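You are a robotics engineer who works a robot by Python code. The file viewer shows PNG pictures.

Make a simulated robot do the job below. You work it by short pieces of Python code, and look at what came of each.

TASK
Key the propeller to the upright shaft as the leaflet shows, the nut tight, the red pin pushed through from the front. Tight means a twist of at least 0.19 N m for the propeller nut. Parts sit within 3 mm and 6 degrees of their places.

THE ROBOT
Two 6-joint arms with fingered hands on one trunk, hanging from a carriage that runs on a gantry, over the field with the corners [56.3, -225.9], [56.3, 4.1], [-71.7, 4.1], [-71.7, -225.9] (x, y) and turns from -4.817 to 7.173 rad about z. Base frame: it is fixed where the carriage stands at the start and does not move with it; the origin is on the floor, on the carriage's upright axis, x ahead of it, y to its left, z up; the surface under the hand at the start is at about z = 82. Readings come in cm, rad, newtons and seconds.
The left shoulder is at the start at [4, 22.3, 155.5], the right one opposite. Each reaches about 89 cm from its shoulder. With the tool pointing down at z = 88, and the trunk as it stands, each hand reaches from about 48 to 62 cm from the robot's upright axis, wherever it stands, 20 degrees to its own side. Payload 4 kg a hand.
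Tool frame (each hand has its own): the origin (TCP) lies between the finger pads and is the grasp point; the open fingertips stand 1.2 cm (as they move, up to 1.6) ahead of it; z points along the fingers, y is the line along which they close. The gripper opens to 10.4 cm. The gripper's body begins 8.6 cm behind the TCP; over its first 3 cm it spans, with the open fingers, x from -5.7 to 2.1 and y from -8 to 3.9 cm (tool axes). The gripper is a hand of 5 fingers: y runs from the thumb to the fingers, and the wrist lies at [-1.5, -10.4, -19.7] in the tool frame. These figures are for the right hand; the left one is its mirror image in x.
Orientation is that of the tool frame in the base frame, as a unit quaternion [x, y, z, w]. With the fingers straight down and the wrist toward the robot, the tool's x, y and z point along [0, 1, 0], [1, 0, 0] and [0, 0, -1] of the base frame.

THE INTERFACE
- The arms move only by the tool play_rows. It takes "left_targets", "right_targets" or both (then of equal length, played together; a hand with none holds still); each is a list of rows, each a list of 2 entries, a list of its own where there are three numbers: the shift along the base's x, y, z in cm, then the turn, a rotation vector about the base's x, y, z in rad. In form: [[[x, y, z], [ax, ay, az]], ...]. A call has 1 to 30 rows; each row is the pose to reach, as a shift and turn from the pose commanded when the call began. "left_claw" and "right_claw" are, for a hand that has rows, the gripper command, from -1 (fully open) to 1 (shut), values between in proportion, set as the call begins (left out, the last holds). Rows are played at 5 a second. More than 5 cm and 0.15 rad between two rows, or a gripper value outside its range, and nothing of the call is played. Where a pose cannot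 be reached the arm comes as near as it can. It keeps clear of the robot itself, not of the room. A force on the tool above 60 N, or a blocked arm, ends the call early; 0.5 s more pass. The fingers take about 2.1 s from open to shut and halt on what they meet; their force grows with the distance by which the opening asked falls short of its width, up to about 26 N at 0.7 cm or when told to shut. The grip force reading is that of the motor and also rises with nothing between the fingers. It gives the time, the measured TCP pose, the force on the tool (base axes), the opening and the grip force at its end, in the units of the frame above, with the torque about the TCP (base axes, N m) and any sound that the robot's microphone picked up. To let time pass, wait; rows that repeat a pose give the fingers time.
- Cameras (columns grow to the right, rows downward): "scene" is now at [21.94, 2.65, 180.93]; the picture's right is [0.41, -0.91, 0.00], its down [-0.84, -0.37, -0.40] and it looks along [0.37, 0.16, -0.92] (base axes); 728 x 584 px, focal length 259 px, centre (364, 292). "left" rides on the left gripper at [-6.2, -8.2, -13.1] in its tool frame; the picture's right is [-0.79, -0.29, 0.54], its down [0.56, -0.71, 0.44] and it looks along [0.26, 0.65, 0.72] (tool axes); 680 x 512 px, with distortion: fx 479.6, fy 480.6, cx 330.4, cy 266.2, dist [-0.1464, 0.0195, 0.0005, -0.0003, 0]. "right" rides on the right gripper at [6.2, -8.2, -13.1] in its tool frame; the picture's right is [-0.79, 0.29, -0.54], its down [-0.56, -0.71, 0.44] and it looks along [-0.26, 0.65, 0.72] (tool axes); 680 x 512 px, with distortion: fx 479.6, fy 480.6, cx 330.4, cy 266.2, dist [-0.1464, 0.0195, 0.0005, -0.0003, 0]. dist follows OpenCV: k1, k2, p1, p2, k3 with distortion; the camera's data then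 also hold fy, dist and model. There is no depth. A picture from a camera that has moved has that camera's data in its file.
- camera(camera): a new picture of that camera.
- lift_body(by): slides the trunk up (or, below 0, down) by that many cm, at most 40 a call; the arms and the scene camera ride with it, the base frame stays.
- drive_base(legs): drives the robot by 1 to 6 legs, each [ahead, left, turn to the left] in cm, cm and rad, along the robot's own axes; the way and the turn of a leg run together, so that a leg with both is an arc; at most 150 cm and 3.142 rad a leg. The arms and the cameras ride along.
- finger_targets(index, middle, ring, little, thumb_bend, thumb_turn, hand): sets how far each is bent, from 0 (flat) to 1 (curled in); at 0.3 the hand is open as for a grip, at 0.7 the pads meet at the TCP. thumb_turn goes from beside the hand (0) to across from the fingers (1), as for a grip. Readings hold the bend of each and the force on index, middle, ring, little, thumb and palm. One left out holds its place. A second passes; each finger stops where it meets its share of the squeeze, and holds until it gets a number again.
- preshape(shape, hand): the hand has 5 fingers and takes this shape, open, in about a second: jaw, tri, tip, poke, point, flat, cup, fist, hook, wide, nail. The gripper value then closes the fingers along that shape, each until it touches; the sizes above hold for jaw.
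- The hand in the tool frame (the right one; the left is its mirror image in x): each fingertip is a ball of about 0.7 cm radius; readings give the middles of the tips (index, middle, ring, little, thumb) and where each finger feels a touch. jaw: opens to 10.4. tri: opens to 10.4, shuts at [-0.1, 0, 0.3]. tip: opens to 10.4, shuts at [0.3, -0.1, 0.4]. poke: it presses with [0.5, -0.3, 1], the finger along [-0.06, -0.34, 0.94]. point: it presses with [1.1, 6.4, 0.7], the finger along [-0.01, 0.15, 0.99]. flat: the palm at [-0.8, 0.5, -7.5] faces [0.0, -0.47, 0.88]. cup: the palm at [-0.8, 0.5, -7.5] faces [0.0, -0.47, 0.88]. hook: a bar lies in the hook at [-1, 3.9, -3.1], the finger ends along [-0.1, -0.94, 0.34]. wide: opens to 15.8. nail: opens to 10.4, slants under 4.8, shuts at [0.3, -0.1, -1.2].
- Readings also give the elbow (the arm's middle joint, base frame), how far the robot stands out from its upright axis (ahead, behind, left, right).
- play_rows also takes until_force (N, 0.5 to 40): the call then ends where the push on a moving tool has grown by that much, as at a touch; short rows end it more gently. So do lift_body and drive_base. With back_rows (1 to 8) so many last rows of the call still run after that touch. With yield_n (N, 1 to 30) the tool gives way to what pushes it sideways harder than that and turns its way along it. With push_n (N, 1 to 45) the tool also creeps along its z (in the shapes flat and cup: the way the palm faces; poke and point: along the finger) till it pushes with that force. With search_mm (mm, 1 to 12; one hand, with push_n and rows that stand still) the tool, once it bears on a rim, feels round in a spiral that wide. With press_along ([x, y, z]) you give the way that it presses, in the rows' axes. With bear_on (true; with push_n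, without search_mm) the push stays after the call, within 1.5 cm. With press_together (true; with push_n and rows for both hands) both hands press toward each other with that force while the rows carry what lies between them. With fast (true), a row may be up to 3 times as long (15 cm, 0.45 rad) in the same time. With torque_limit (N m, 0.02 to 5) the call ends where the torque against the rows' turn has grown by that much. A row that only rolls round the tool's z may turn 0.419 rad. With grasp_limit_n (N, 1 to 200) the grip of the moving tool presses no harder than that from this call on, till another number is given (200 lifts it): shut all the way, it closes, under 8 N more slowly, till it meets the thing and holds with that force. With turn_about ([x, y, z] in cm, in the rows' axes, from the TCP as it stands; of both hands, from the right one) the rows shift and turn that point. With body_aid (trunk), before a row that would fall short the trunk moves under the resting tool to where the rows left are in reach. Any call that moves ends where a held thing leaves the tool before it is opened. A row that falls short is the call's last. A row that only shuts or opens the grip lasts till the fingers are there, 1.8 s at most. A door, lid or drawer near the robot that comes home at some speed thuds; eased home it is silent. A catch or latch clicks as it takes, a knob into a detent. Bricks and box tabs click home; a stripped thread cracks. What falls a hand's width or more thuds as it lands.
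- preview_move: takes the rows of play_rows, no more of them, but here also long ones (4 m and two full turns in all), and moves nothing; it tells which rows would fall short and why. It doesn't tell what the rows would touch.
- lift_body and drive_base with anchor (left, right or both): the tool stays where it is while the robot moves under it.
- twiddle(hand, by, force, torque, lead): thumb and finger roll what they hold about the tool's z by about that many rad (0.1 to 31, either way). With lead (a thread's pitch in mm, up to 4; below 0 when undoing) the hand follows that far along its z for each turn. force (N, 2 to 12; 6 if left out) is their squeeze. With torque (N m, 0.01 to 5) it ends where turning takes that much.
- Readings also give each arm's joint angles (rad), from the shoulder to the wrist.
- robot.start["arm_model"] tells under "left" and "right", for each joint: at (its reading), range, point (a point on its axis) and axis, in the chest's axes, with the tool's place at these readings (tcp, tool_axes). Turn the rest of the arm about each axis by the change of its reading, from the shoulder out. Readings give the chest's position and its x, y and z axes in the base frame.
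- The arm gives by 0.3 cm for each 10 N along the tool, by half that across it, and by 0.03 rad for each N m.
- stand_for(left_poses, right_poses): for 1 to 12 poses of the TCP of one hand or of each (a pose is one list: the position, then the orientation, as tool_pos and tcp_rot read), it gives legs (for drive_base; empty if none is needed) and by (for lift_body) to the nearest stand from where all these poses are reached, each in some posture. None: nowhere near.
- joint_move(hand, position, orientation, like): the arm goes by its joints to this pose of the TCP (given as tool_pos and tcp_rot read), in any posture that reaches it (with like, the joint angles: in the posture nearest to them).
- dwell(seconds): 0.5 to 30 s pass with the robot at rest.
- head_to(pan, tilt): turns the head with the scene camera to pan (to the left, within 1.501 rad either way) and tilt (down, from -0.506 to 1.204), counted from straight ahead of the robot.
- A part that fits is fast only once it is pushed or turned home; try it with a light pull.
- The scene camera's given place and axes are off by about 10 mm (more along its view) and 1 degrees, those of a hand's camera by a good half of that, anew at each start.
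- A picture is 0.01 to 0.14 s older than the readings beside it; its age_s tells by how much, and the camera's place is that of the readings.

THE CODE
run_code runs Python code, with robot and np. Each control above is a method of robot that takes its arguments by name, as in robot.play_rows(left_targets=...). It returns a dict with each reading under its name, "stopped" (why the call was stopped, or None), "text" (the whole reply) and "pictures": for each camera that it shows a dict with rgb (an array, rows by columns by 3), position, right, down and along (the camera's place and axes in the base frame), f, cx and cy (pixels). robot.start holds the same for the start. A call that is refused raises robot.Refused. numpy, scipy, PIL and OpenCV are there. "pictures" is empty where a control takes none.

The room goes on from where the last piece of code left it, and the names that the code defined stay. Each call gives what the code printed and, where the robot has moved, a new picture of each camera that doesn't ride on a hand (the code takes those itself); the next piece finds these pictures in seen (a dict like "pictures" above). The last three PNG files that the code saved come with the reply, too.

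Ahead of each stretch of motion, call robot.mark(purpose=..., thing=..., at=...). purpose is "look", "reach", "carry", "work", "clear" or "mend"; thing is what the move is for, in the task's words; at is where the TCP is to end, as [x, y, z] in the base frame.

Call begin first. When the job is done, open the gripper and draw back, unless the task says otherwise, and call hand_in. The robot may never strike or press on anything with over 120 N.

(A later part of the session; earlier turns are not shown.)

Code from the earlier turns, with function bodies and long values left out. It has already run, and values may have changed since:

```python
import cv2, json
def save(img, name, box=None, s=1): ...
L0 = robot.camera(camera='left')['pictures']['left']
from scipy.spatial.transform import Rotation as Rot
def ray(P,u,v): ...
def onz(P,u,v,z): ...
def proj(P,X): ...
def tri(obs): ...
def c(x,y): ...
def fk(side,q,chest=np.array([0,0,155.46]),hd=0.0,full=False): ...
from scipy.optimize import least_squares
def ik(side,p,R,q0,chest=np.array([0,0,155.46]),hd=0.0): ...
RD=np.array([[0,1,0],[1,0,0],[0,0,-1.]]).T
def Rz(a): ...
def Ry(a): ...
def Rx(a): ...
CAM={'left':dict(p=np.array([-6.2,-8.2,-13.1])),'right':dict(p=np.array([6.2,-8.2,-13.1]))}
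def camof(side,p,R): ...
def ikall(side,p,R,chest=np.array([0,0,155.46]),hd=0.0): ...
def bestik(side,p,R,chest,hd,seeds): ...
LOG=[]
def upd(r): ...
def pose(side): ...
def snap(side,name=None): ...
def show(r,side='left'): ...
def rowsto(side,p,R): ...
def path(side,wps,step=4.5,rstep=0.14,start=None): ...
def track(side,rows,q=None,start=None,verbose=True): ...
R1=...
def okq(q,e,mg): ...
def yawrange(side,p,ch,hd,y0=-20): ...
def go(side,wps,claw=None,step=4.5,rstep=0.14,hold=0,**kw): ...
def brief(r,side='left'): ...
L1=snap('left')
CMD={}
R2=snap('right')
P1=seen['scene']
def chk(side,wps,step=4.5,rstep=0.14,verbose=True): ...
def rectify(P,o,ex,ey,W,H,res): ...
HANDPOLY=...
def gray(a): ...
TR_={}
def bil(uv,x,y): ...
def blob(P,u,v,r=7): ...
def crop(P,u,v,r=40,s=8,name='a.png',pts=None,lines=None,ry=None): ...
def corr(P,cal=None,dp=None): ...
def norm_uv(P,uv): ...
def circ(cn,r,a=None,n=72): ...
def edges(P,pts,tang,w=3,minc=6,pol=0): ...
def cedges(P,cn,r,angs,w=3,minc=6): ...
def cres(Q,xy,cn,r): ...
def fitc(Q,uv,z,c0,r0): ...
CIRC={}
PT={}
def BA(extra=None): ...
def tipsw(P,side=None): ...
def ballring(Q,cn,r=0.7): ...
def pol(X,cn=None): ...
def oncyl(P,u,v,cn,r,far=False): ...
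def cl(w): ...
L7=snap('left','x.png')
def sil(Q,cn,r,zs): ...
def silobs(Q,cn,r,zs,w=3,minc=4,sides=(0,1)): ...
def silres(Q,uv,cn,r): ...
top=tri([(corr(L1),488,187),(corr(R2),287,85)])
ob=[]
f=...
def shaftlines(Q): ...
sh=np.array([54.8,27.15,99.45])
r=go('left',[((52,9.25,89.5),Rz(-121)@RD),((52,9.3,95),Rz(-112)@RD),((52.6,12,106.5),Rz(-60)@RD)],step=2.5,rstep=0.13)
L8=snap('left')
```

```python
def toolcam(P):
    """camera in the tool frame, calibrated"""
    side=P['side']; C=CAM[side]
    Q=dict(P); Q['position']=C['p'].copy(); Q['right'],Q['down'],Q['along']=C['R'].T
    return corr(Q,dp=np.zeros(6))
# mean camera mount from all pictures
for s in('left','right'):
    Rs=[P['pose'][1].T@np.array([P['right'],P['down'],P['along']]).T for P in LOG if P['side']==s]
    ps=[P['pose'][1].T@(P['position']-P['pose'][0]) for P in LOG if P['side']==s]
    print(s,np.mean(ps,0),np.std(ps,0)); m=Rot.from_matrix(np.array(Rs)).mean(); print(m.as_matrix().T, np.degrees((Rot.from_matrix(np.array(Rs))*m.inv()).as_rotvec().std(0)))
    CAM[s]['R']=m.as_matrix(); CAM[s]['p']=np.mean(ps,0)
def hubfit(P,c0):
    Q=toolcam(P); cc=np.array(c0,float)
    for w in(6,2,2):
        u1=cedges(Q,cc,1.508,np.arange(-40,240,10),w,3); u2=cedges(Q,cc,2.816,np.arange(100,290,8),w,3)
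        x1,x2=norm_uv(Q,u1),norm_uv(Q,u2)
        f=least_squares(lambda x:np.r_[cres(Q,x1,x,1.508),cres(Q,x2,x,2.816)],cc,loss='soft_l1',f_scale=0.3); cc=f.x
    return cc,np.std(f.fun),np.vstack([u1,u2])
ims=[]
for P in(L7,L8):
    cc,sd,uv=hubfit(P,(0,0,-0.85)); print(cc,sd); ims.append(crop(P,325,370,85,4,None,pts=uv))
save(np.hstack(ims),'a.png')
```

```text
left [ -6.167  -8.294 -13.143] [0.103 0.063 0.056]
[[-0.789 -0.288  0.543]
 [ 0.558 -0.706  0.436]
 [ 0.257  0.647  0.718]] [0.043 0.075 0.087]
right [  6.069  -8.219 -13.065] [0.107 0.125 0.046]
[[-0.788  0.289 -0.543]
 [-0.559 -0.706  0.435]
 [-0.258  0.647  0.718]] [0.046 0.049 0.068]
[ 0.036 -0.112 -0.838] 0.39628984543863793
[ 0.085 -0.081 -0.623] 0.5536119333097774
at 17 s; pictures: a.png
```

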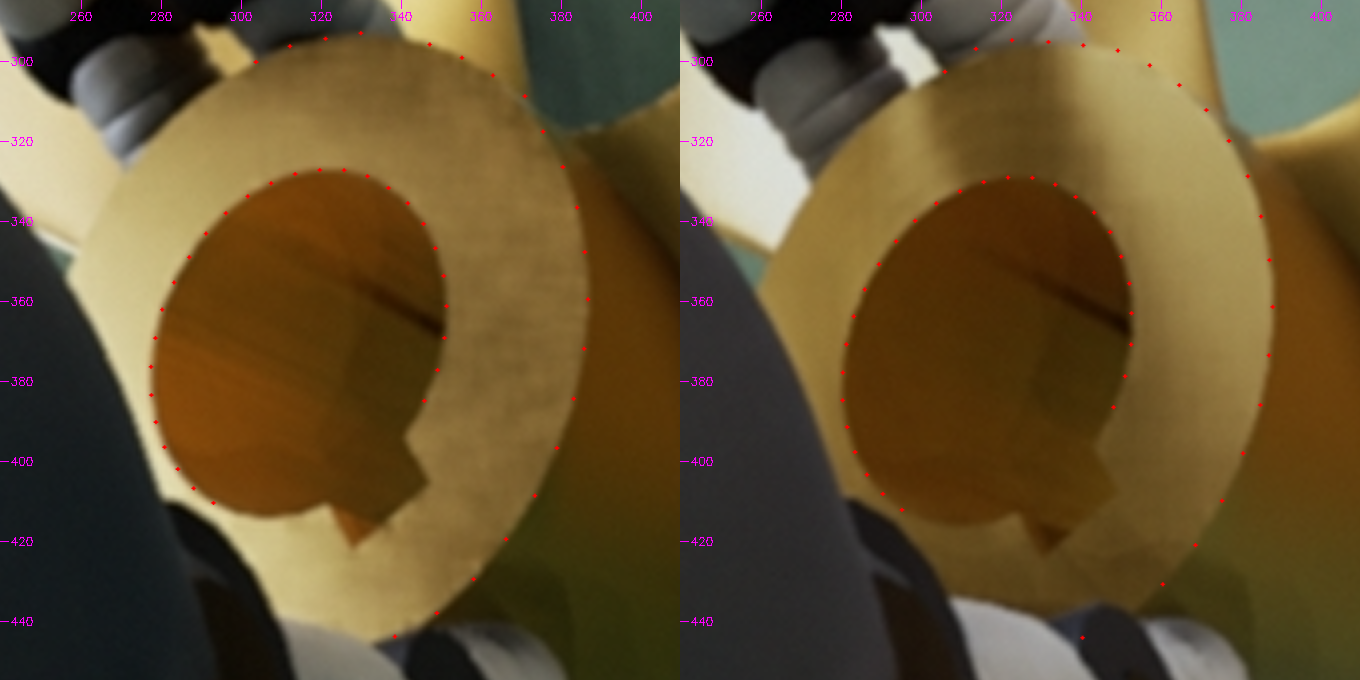

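```python
Rf=Rz(78.3)@RD
tgt=np.array([sh[0],sh[1],106.3])-Rf@np.array([0.06,-0.1,0])
robot.mark(purpose='carry',thing='propeller',at=list(tgt))
r=go('left',[(tgt,Rf)],step=2.5,rstep=0.125,hold=1); brief(r); print(r['left_fingertips'],r['left_touch'])
L9=snap('left'); R6=snap('right')
def tcp_from(P):
    C=CAM[P['side']]; M=np.array([P['right'],P['down'],P['along']]).T; R=Rot.from_matrix(M@C['R'].T).as_matrix(); return P['position']-R@C['p'],R
print(tgt,tcp_from(L9)[0]); print(hubfit(L9,(0.08,-0.08,-0.6))[:2])
crop(R6,290,70,70,7,'a.png')
```

```text
stopped: None | t 22.4 pos [ 54.83  27.31 106.29] ypr [78.2  0.   0.3] F [-0.2, 0.4, -13.8] T [0.01, 0.0, 0.01] w 4.17 g 25.7 ff [13.9, 12.2, 0.0, 0.0, 24.2, 0.0] q [-0.195, 0.213, 0.0, 1.883, -0.431, -1.576, 1.391]
    left joints allow a turn about the tool's z of : [3.491, -0.698]
[[-0.76, 3.0, 0.42], [0.96, 3.02, 0.38], [2.7, -0.5, -6.58], [4.32, -0.81, -7.15], [0.0, -3.26, 0.32]] [[-0.74, 2.61, 0.43], [0.85, 2.61, 0.36], None, None, [0.03, -2.93, 0.35]]
[ 54.879  27.236 106.3  ] [ 54.765  27.351 106.227]
(array([ 0.112, -0.061, -0.537]), np.float64(0.5540993683105047))
at 22 s; pictures: scene, left15.png, right16.png, a.png
```

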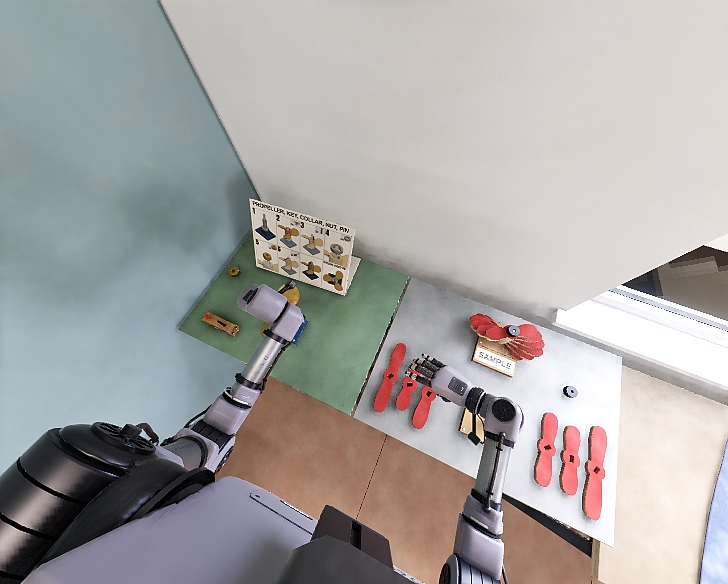

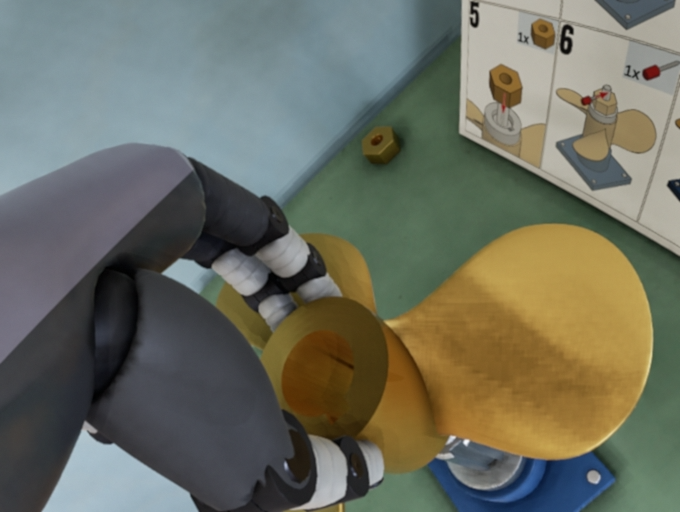

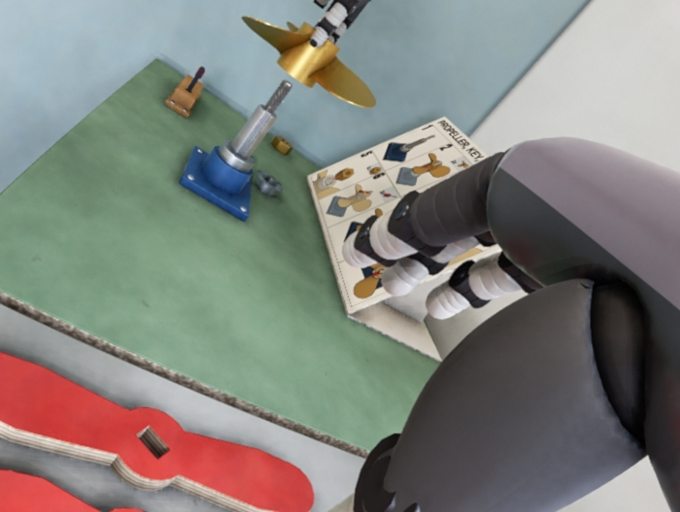

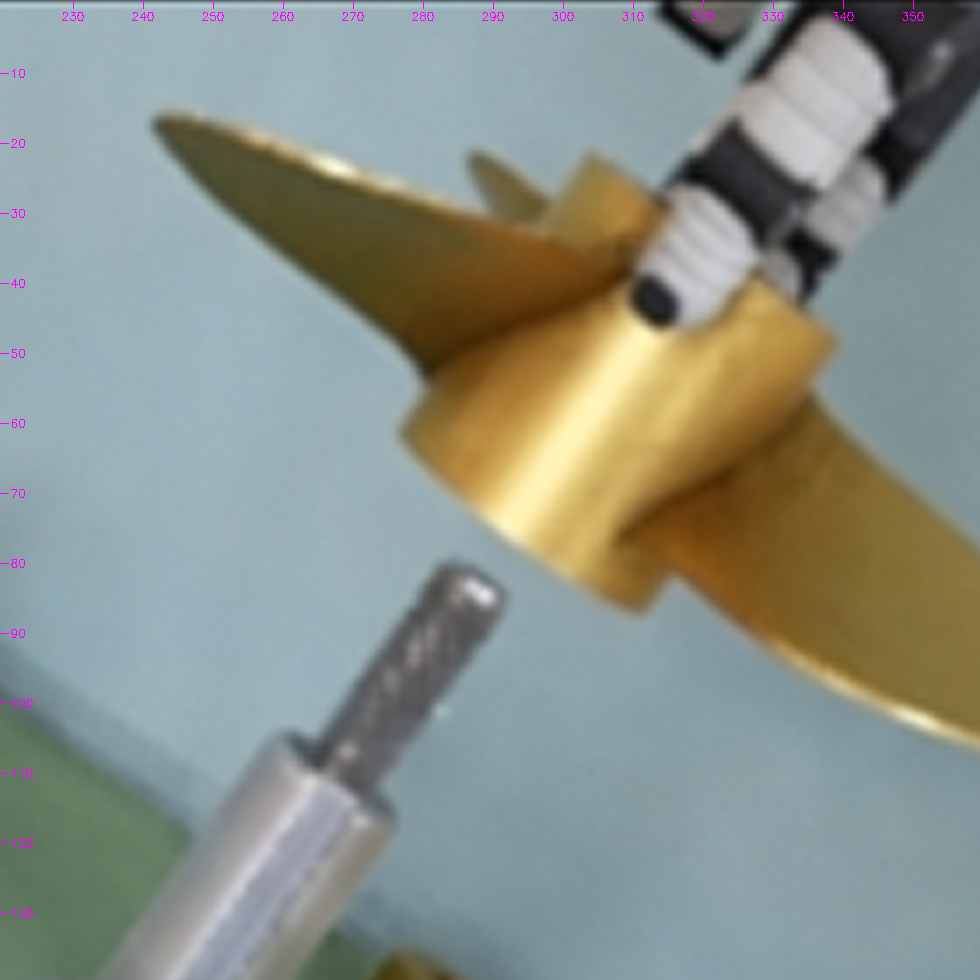

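```python
Q=corr(L9)
print('bolt',proj(Q,PT['boltBR']),blob(L9,593,477,9))
crop(L9,520,465,100,6,'a.png',lines=[proj(Q,circ([sh[0],sh[1],z],r_)) for z,r_ in((95.0,1.45),(88.15,1.45),(88.15,2.6))],pts=proj(Q,PT['boltBR']),ry=45)
Q=corr(R6); p,R=tcp_from(L9); hc=p+R@np.array([0.11,-0.06,-0.54])
crop(R6,290,70,70,7,'b.png',lines=[proj(Q,circ(hc,2.82)),proj(Q,circ(hc-[0,0,6],2.9)),proj(Q,circ([sh[0],sh[1],95],1.45)),proj(Q,circ(sh,0.8))]); print(hc)
```

```text
bolt [[596.124 476.101]] (np.float64(593.3709929341762), np.float64(476.80089252510226))
[ 54.647  27.315 106.767]
at 22 s; pictures: a.png, b.png
```

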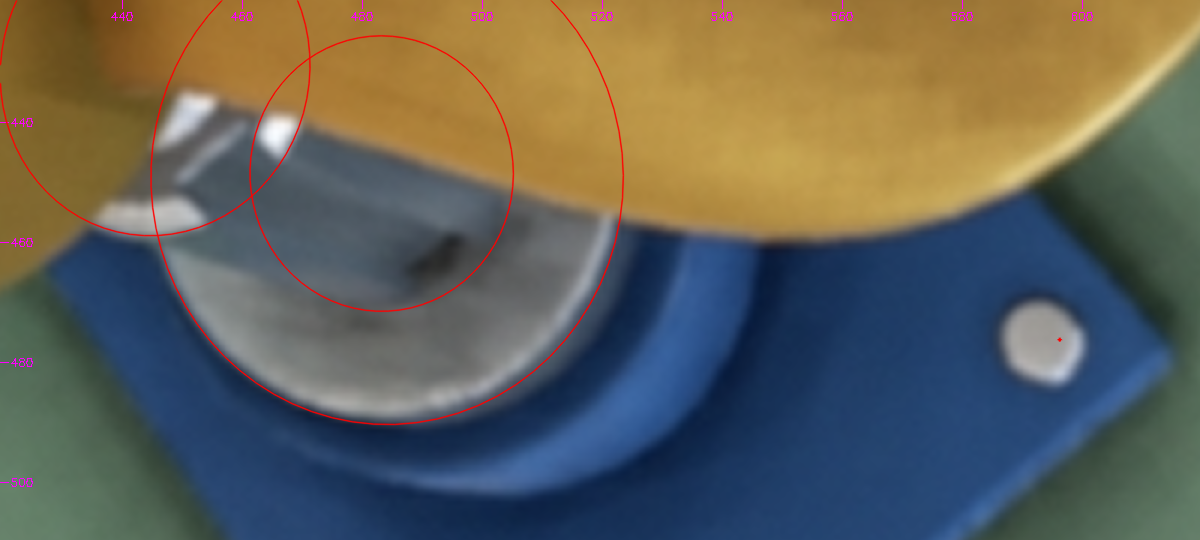

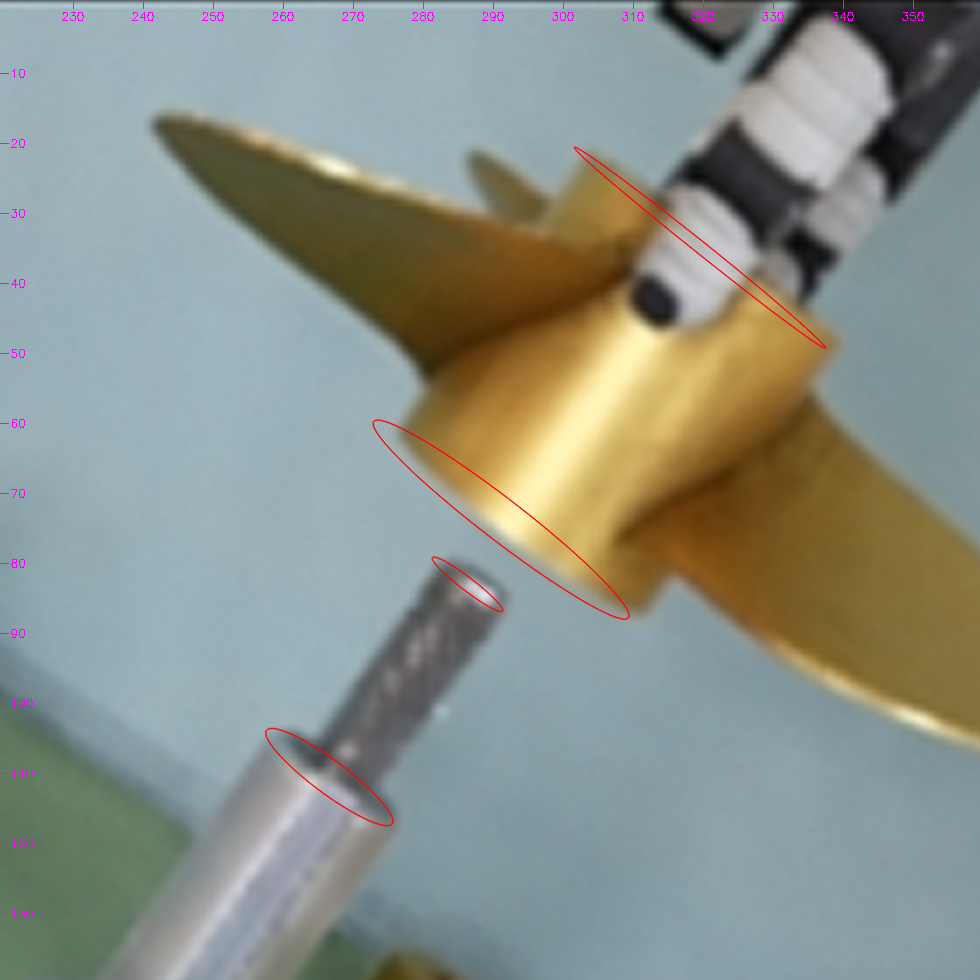

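```python
xy=tgt[:2]+[0.05,-0.1]
robot.mark(purpose='carry',thing='propeller',at=[xy[0],xy[1],93.6])
r=go('left',[((*xy,101.3),Rf)],step=1.7); brief(r)
r=go('left',[((*xy,94.6),Rf)],step=0.4,until_force=7); brief(r)
L10=snap('left'); R7=snap('right')
crop(R7,255,115,70,7,'a.png')
```

```text
stopped: None | t 23.5 pos [ 54.93  27.01 101.2 ] ypr [78.2  0.   0.3] F [0.1, 0.1, -13.7] T [0.04, -0.02, -0.02] w 4.17 g 25.6 ff [13.9, 12.2, 0.0, 0.0, 24.3, 0.1] q [-0.195, 0.178, 0.0, 1.721, -0.469, -1.428, 1.454]
    left joints allow a turn about the tool's z of : [3.491, -1.047]
stopped: None | t 27.2 pos [54.86 27.22 94.61] ypr [78.2 -0.1  0.4] F [0.5, 1.4, -13.8] T [0.0, 0.03, 0.03] w 4.19 g 26.1 ff [14.4, 13.1, 0.0, 0.1, 23.6, 0.0] q [-0.164, 0.147, 0.0, 1.471, -0.524, -1.234, 1.555]
    left joints allow a turn about the tool's z of : [4.189, -1.745]
at 27 s; pictures: scene, left17.png, right18.png, a.png
```

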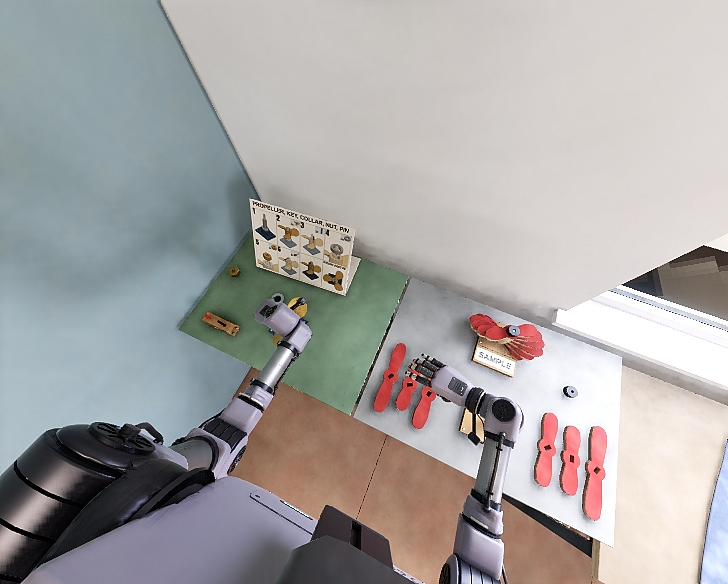

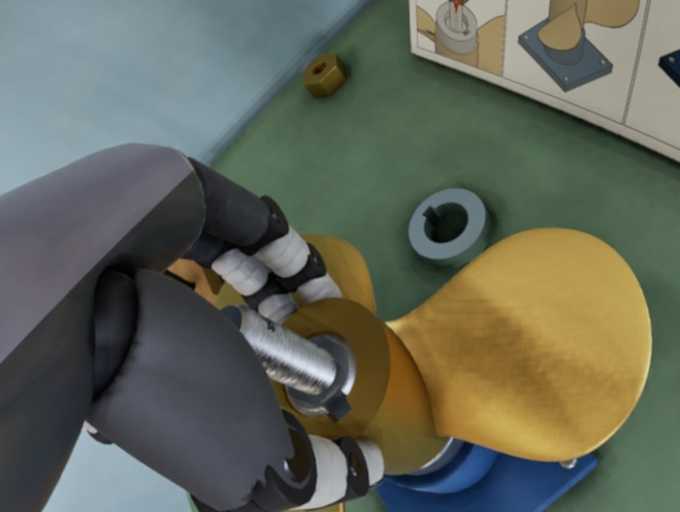

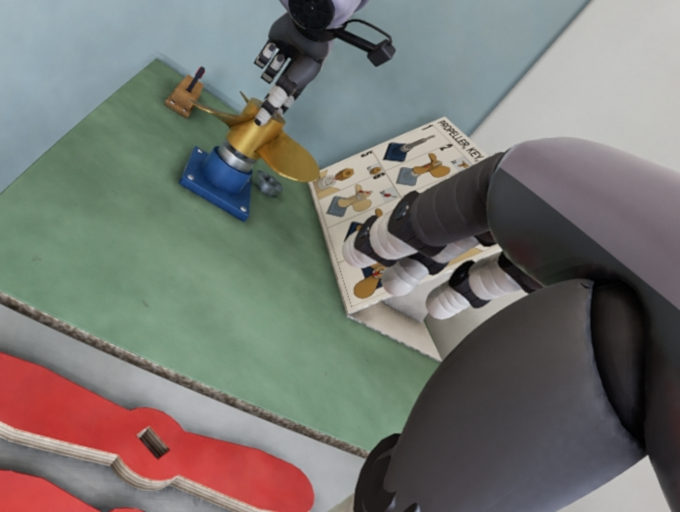

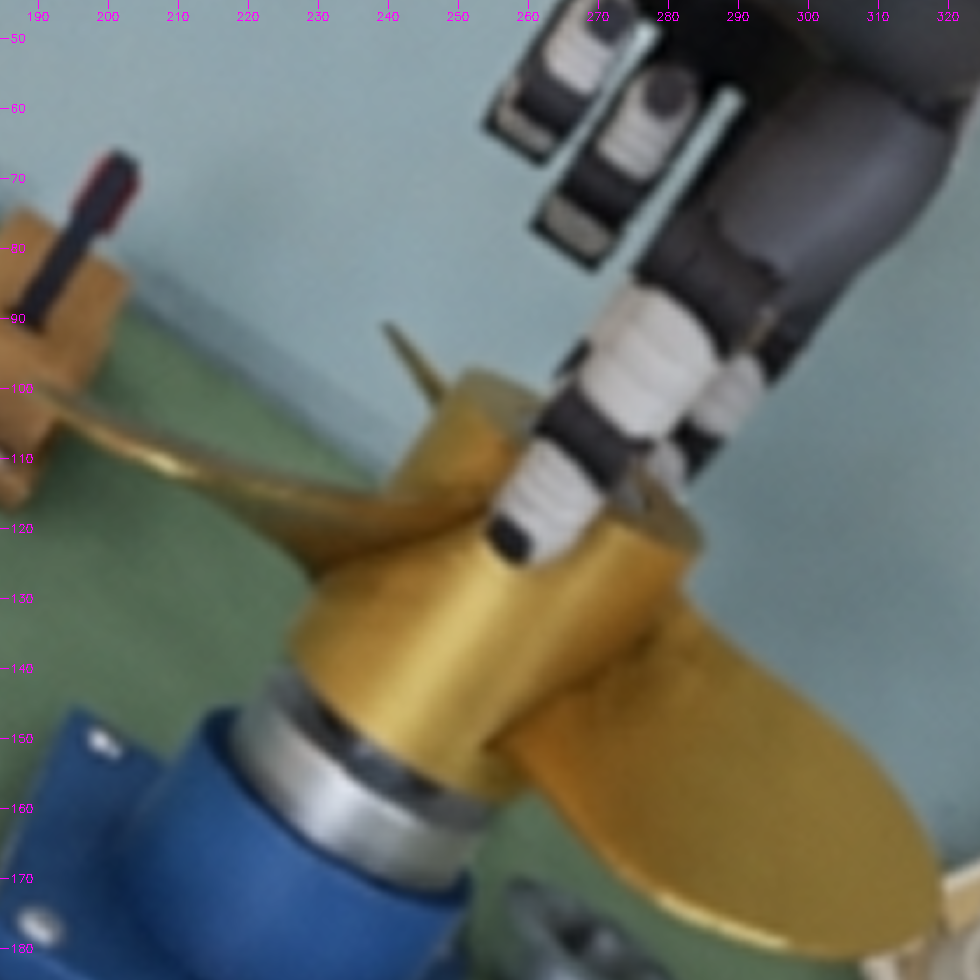

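```python
def boost(im,g=0.6): return (255*(np.clip(im.astype(float)/np.percentile(im,97),0,1))**g).astype(np.uint8)
a=boost(crop(L10,325,385,45,8,None))
Q=corr(L10); p,R=tcp_from(L10); print(p)
def topview(Q,cn,half,res):
    return rectify(Q,np.array(cn)+[-half,half,0],np.array([0,-1.,0]),np.array([1.,0,0]),2*half,2*half,res)[0]
b=boost(topview(Q,[sh[0],sh[1],p[2]+0.52],3.0,6/720))[:720,:720].copy()
cv2.line(b,(0,360),(720,360),(255,0,0),1); cv2.line(b,(360,0),(360,720),(255,0,0),1)
save(np.hstack([a,b]),'a.png')
```

```text
[54.815 27.345 94.529]
at 27 s; pictures: a.png
```

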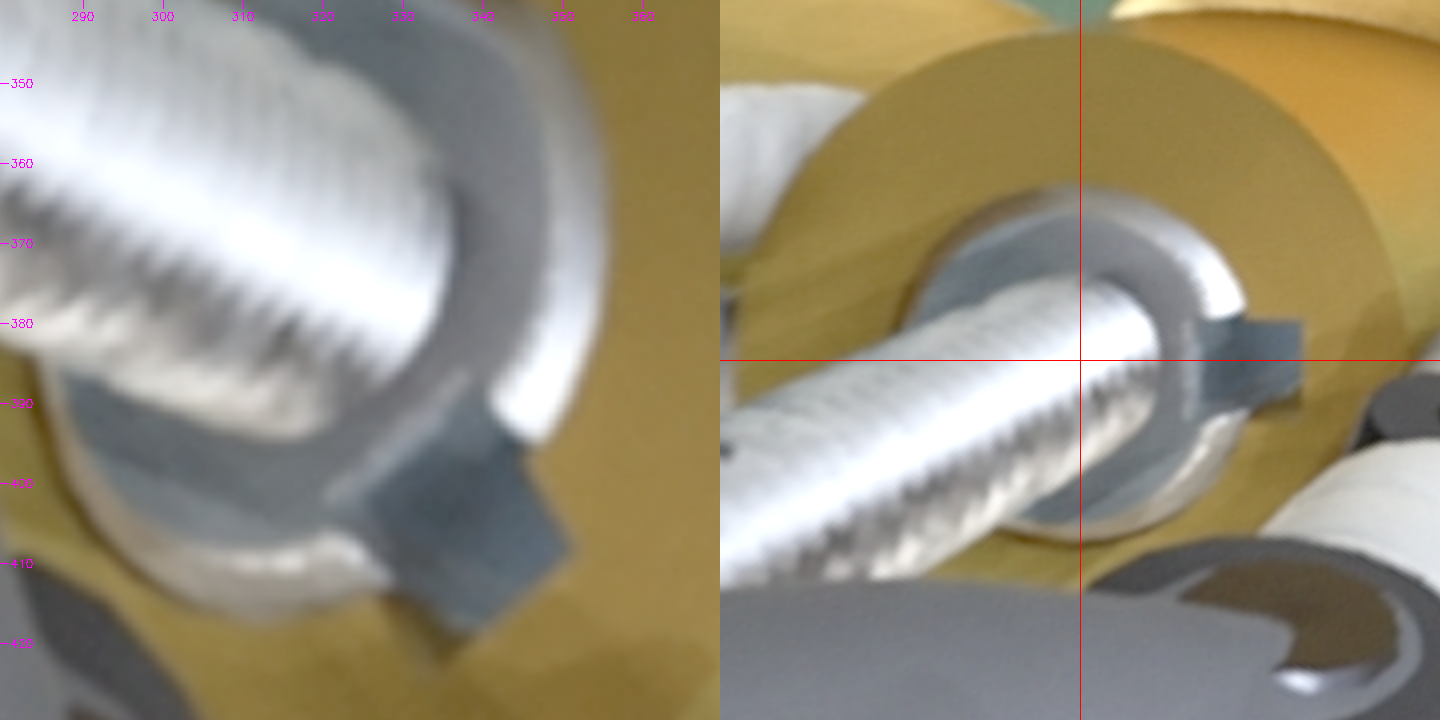

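```python
CMD['left']=(np.array([*xy,94.6]),Rf)
robot.mark(purpose='carry',thing='propeller',at=[xy[0],xy[1],93.5])
r=go('left',[((*xy,92.9),Rf)],step=0.25,until_force=12); brief(r)
L11=snap('left','x.png'); R8=snap('right','x.png')
a=boost(crop(L11,325,385,45,8,None)); b=crop(R8,250,130,45,8,None); save(np.hstack([a,b]),'a.png'); print(tcp_from(L11)[0])
```

```text
stopped: stopped in row 7 (left hand): the force on the tool changed by as much as was asked; the commanded pose now lies on the row's line, as far along as the tool got | t 29.3 pos [54.89 27.08 93.58] ypr [78.2 -0.1  0.2] F [-0.2, 1.5, -8.8] T [0.08, 0.01, -0.04] w 4.19 g 26.4 ff [14.3, 13.1, 0.1, 0.1, 24.7, 0.1] q [-0.157, 0.143, 0.0, 1.433, -0.536, -1.204, 1.573]
    left joints allow a turn about the tool's z of : [4.014, -1.745]
    stopped in row 7 (left hand) : the force on the tool changed by as much as was asked; the commanded pose now lies on the row's line, as far along as the tool got
[54.852 27.289 93.607]
at 29 s; pictures: scene, x.png, a.png
```

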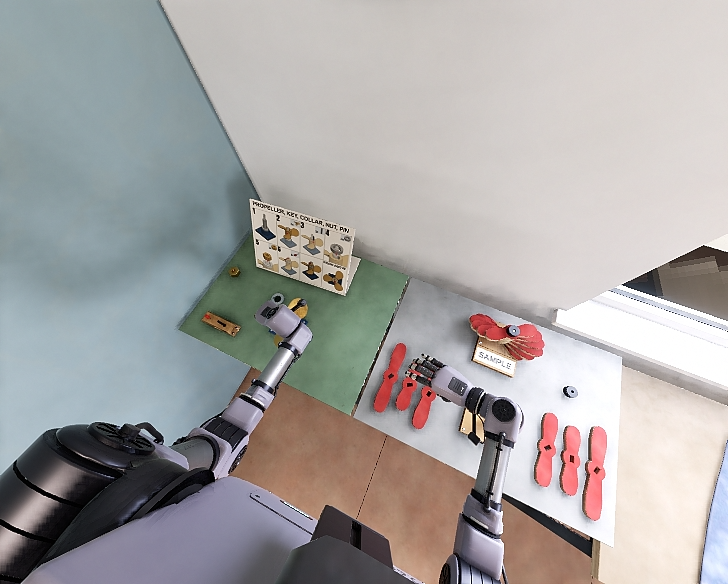

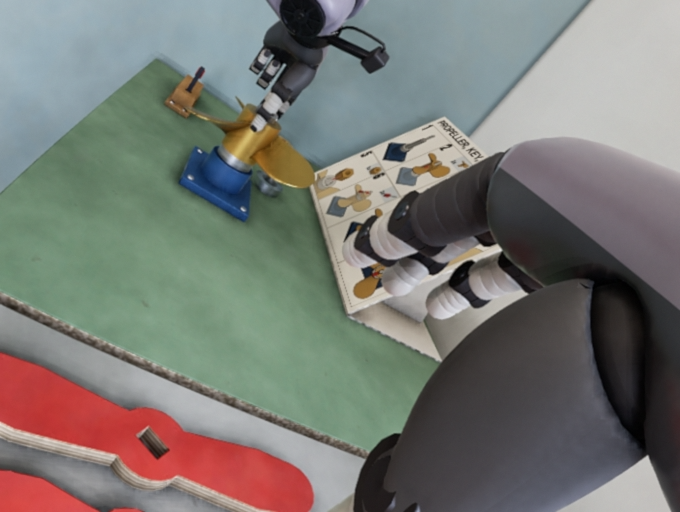

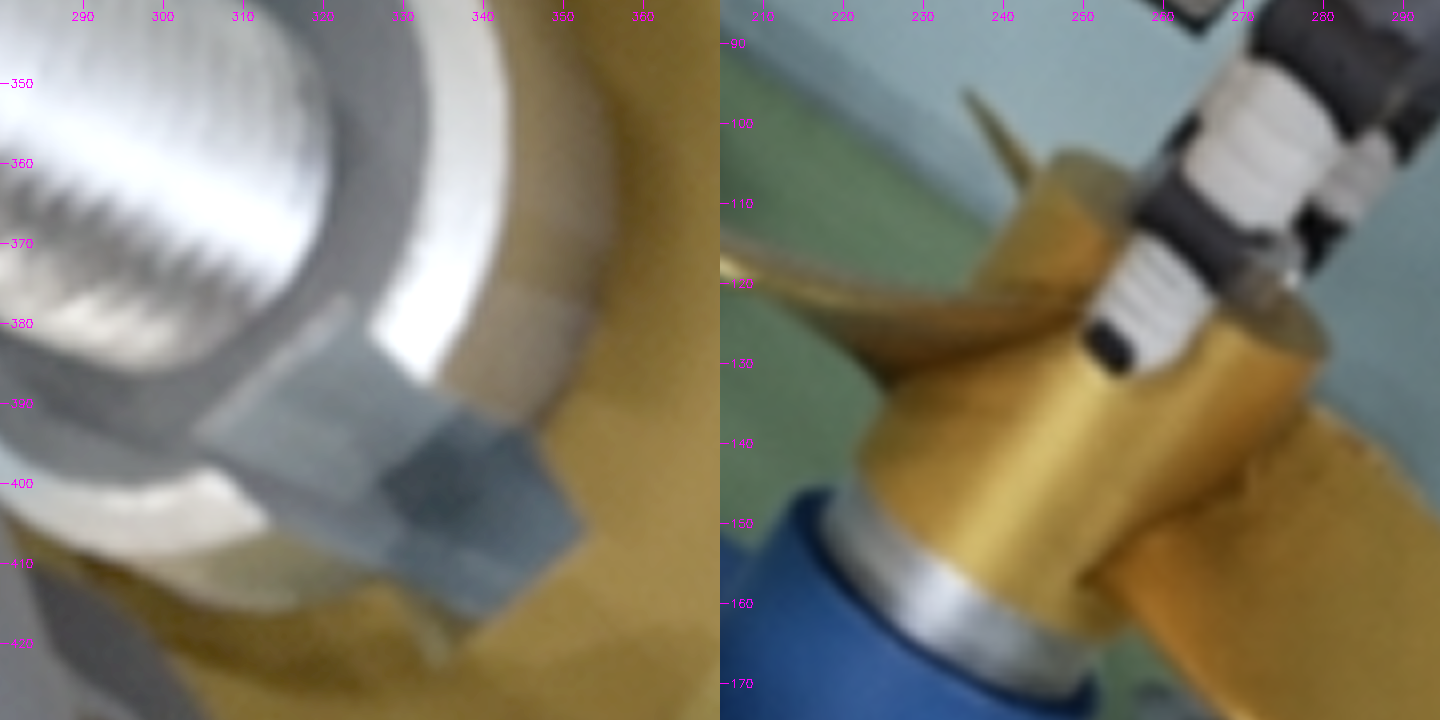

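```python
robot.mark(purpose='clear',thing='propeller',at=[xy[0],xy[1],103])
p,R=pose('left'); CMD['left']=(np.array([*xy,93.58]),Rf)
r=go('left',[((*xy,93.58),Rf)],claw=cl(7.2)); brief(r)
L12=snap('left','x.png')
r=go('left',[((*xy,102.5),Rf)],step=3); brief(r)
L13=snap('left','x.png'); R9=snap('right','y.png')
ims=[crop(L0,300,310,50,7,None),crop(R1,285,185,35,10,None),crop(R2,190,92,35,10,None),crop(P1,222,324,25,14,None)]
save(np.vstack([np.hstack(ims[:2]),np.hstack(ims[2:])]),'a.png')
```

```text
stopped: None | t 31.6 pos [54.86 27.08 93.55] ypr [78.2 -0.1  0.2] F [0.6, -0.6, 0.0] T [0.0, 0.04, 0.02] w 7.36 g 0.0 ff [0.0, 0.1, 0.0, 0.0, 0.0, 0.0] q [-0.159, 0.141, 0.0, 1.433, -0.536, -1.204, 1.574]
    left joints allow a turn about the tool's z of : [4.014, -1.745]
stopped: None | t 32.6 pos [ 54.84  27.16 102.43] ypr [78.2 -0.1  0.2] F [0.1, 0.5, -0.5] T [0.0, 0.01, 0.02] w 7.36 g 0.1 ff [0.0, 0.0, 0.1, 0.1, 0.1, 0.1] q [-0.201, 0.182, 0.0, 1.763, -0.463, -1.461, 1.438]
    left joints allow a turn about the tool's z of : [3.491, -0.873]
at 33 s; pictures: scene, x.png, y.png, a.png
```

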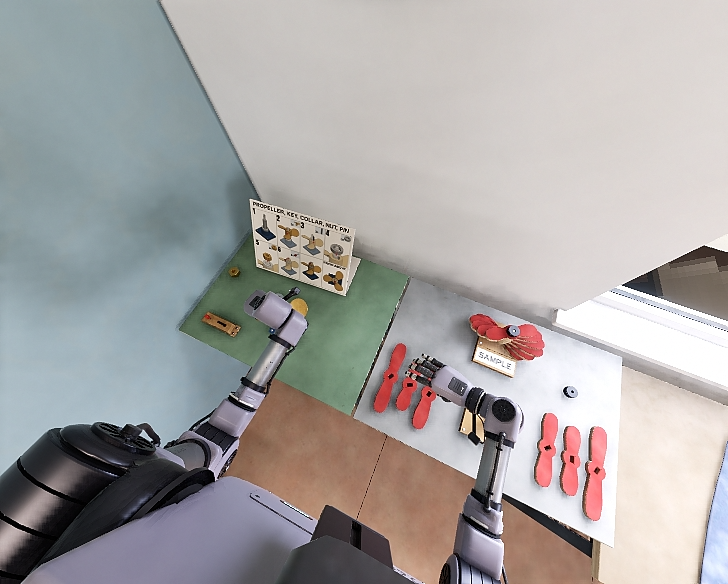

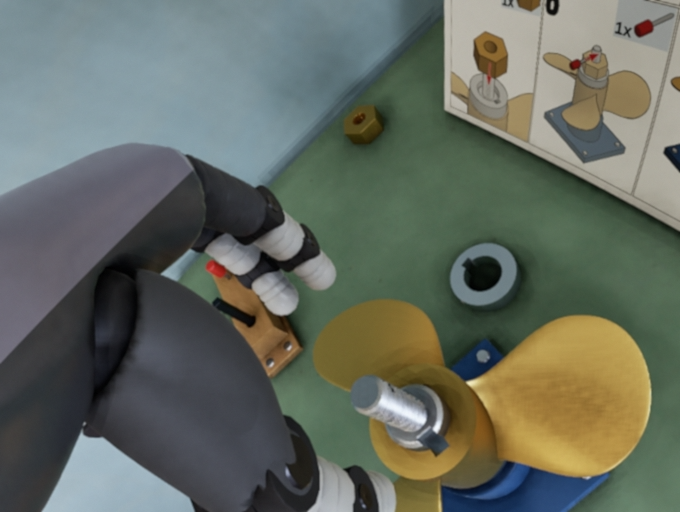

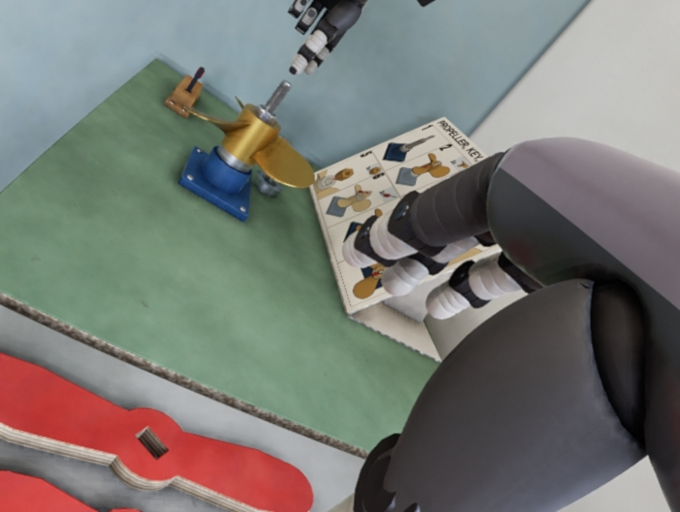

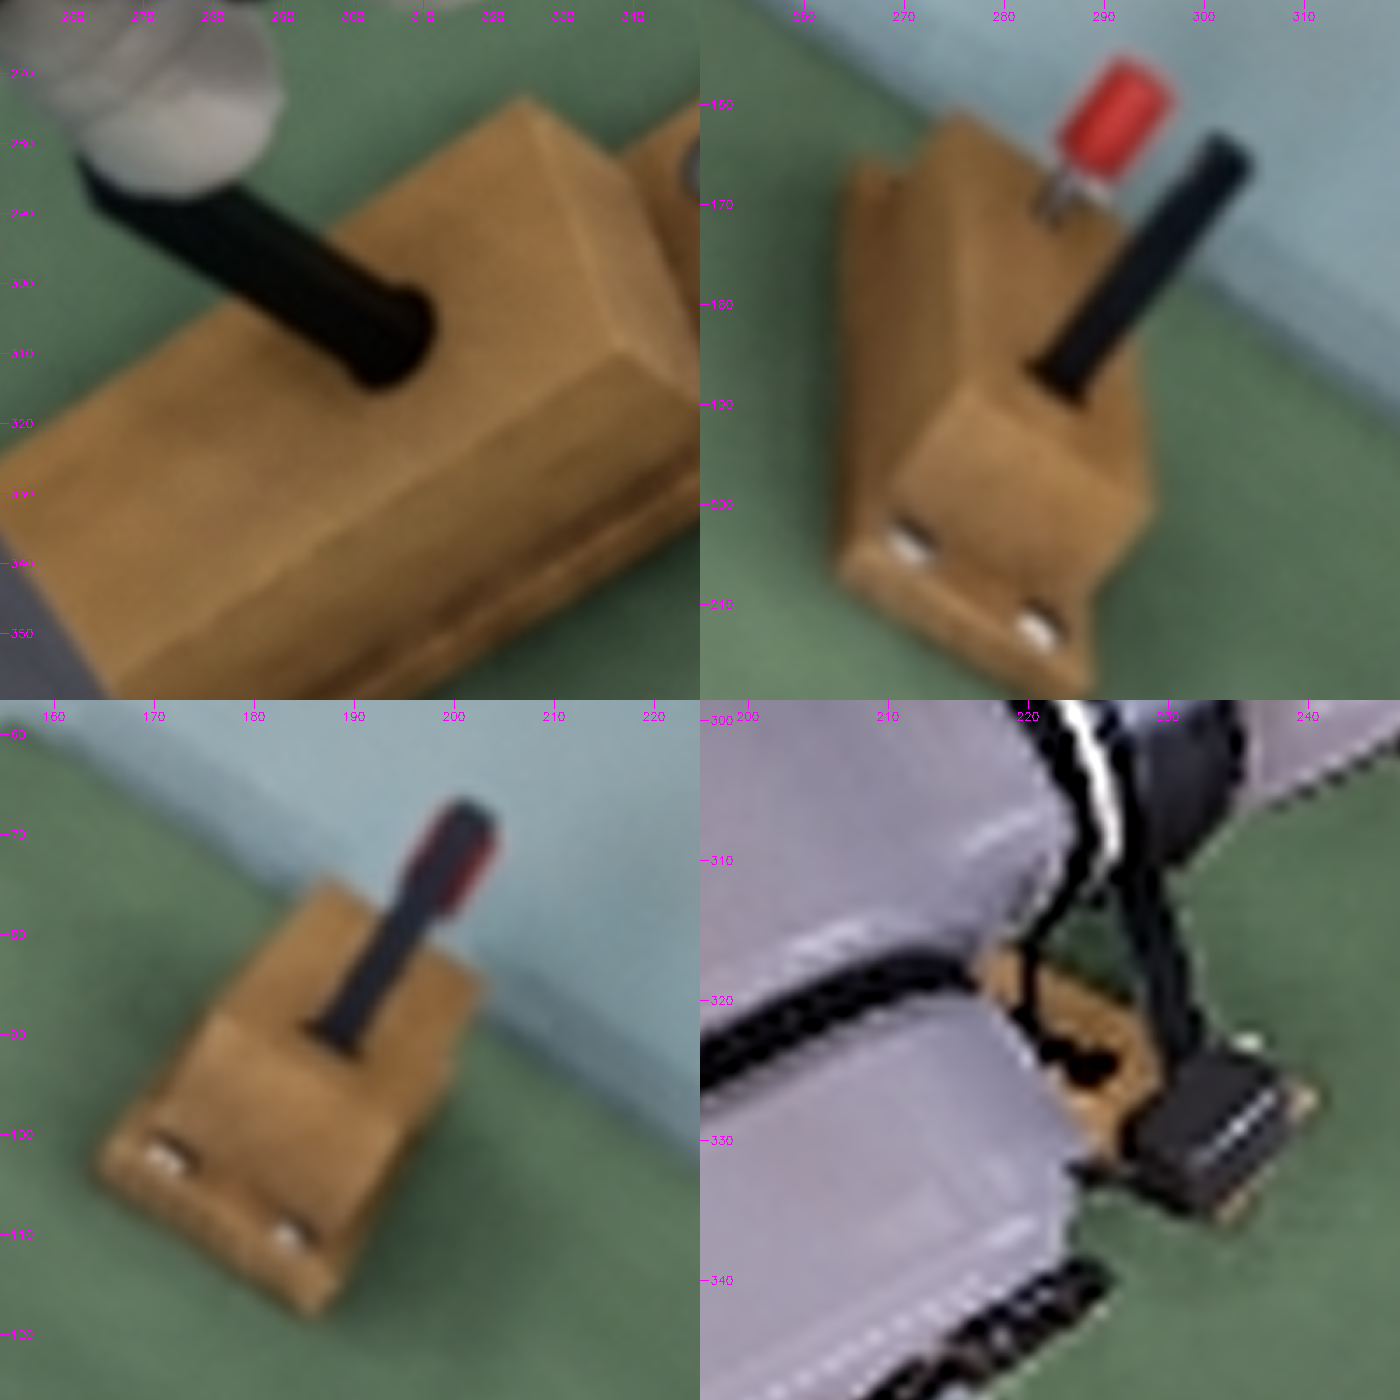

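```python
LP=np.array([PT[n] for n in PT if n.startswith('leaf')]); lc=LP.mean(0); u_,s_,vt=np.linalg.svd(LP-lc); ln=vt[2]*np.sign(-vt[2][0]); lx=np.cross([0,0,1.],ln); lx/=np.linalg.norm(lx); ly=np.cross(ln,lx)
print('leaflet normal',ln,s_)
def handmask(P):
    m=np.full((512,680),255,np.uint8); cv2.fillPoly(m,[HANDPOLY[P['side']].astype(np.int32)],0); m[:3]=0;m[-3:]=0;m[:,:3]=0;m[:,-3:]=0; return m
def addleaf(P):
    Q=corr(P); m=handmask(P); k=0
    for n in [n for n in TR_ if n.startswith('leaf')]:
        if any(o[0]==P['id'] for o in TR_[n]): continue
        uv=proj(Q,PT[n])[0]; d=PT[n]-Q['position']
        if d@Q['along']/np.linalg.norm(d)<0.6 or not(10<uv[0]<670 and 10<uv[1]<502) or m[int(uv[1]),int(uv[0])]==0: continue
        i,u0,v0,_=TR_[n][0]; Qr=corr(LOG[i]); o_,d_=ray(Qr,u0,v0); X=o_+d_*((PT[n]-o_)@ln)/(d_@ln)
        res=0.05; hT=1.2; hS=2.0
        T,uvT=rectify(Qr,X-hT*lx-hT*ly,lx,ly,2*hT+res/2,2*hT+res/2,res); I,uvI=rectify(Q,X-hS*lx-hS*ly,lx,ly,2*hS+res/2,2*hS+res/2,res)
        cc=cv2.matchTemplate(cv2.GaussianBlur(gray(I),(0,0),1.8),cv2.GaussianBlur(gray(T),(0,0),1.0),cv2.TM_CCOEFF_NORMED)
        j,i=np.unravel_index(cc.argmax(),cc.shape)
        if cc[j,i]<0.88 or min(i,j)==0 or max(i,j)==cc.shape[0]-1: continue
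        dx=(cc[j,i-1]-cc[j,i+1])/(2*(cc[j,i-1]-2*cc[j,i]+cc[j,i+1])); dy=(cc[j-1,i]-cc[j+1,i])/(2*(cc[j-1,i]-2*cc[j,i]+cc[j+1,i]))
        hh=(T.shape[0]-1)/2
        TR_[n].append((P['id'],*bil(uvI,i+dx+hh,j+dy+hh),0.4)); k+=1
    return k
print([addleaf(P) for P in(L9,L10,L13)])
TR_['boltBR'].append((L9['id'],*blob(L9,593,477,9),0.5))
TR_['boltBL'].append((L13['id'],*blob(L13,483,356,9),0.5))
# drop grazing right-camera bolt views (biased by glints)
for n in('boltFL','boltFR','boltBR'): TR_[n]=[(i,u,v,(1.5 if LOG[i]['side']=='right' else s)) for i,u,v,s in TR_[n]]
def addcirc(name,c0,radii,views,w0=5):
    obs=[]
    for P,angsl in views:
        Q=corr(P)
        for ri,(r0,angs) in enumerate(zip(radii,angsl)):
            if angs is None: continue
            cc,rr=np.array(c0,float),r0
            for w in(w0,2):
                uv=cedges(Q,cc,rr,angs,w,3); x,sd=fitc(Q,uv,cc[2],cc,rr); cc[:2]=x[:2]; rr=x[2]
            print(name,P['id'],ri,x,round(sd,2),len(uv)); obs.append((P['id'],ri,uv))
    CIRC[name]=dict(c=np.array(c0,float),r=list(radii),obs=obs)
cc=tri([(corr(L0),366,105),(corr(L1),440,335),(corr(L10),447,223),(corr(L13),483,272)]); print(cc)
A1=np.arange(135,430,12);A2=np.arange(0,360,10)
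addcirc('collar',cc[0],(1.5,2.6),[(P,(A1,A2)) for P in(L0,L1,L10,L13)])
ims=[crop(P,*proj(corr(P),cc[0])[0],50,6,None,pts=np.vstack([o[2] for o in CIRC['collar']['obs'] if o[0]==P['id']])) for P in(L0,L1,L10,L13)]
save(np.vstack([np.hstack(ims[:2]),np.hstack(ims[2:])]),'a.png')
save(np.hstack([crop(L13,255,315,65,6,None),crop(L13,410,420,65,6,None)]),'b.png')
```

```text
leaflet normal [-0.866 -0.076  0.495] [93.16  48.109  0.51 ]
[17, 9, 16]
(array([63.023, 37.01 , 83.525]), [array([ 0.3, -0.6]), array([-0.8,  0.6]), array([ 0.3, -0.3]), array([-0. ,  1.1])])
collar 0 0 [63.159 37.111  1.478] 0.09 25
collar 0 1 [63.122 37.112  2.622] 0.11 36
collar 3 0 [63.07  37.085  1.472] 0.08 25
collar 3 1 [63.048 37.07   2.627] 0.11 36
collar 17 0 [62.963 37.173  1.493] 0.08 25
collar 17 1 [62.954 37.164  2.611] 0.13 36
collar 22 0 [62.976 37.081  1.484] 0.07 25
collar 22 1 [62.969 37.068  2.614] 0.09 36
at 33 s; pictures: a.png, b.png
```

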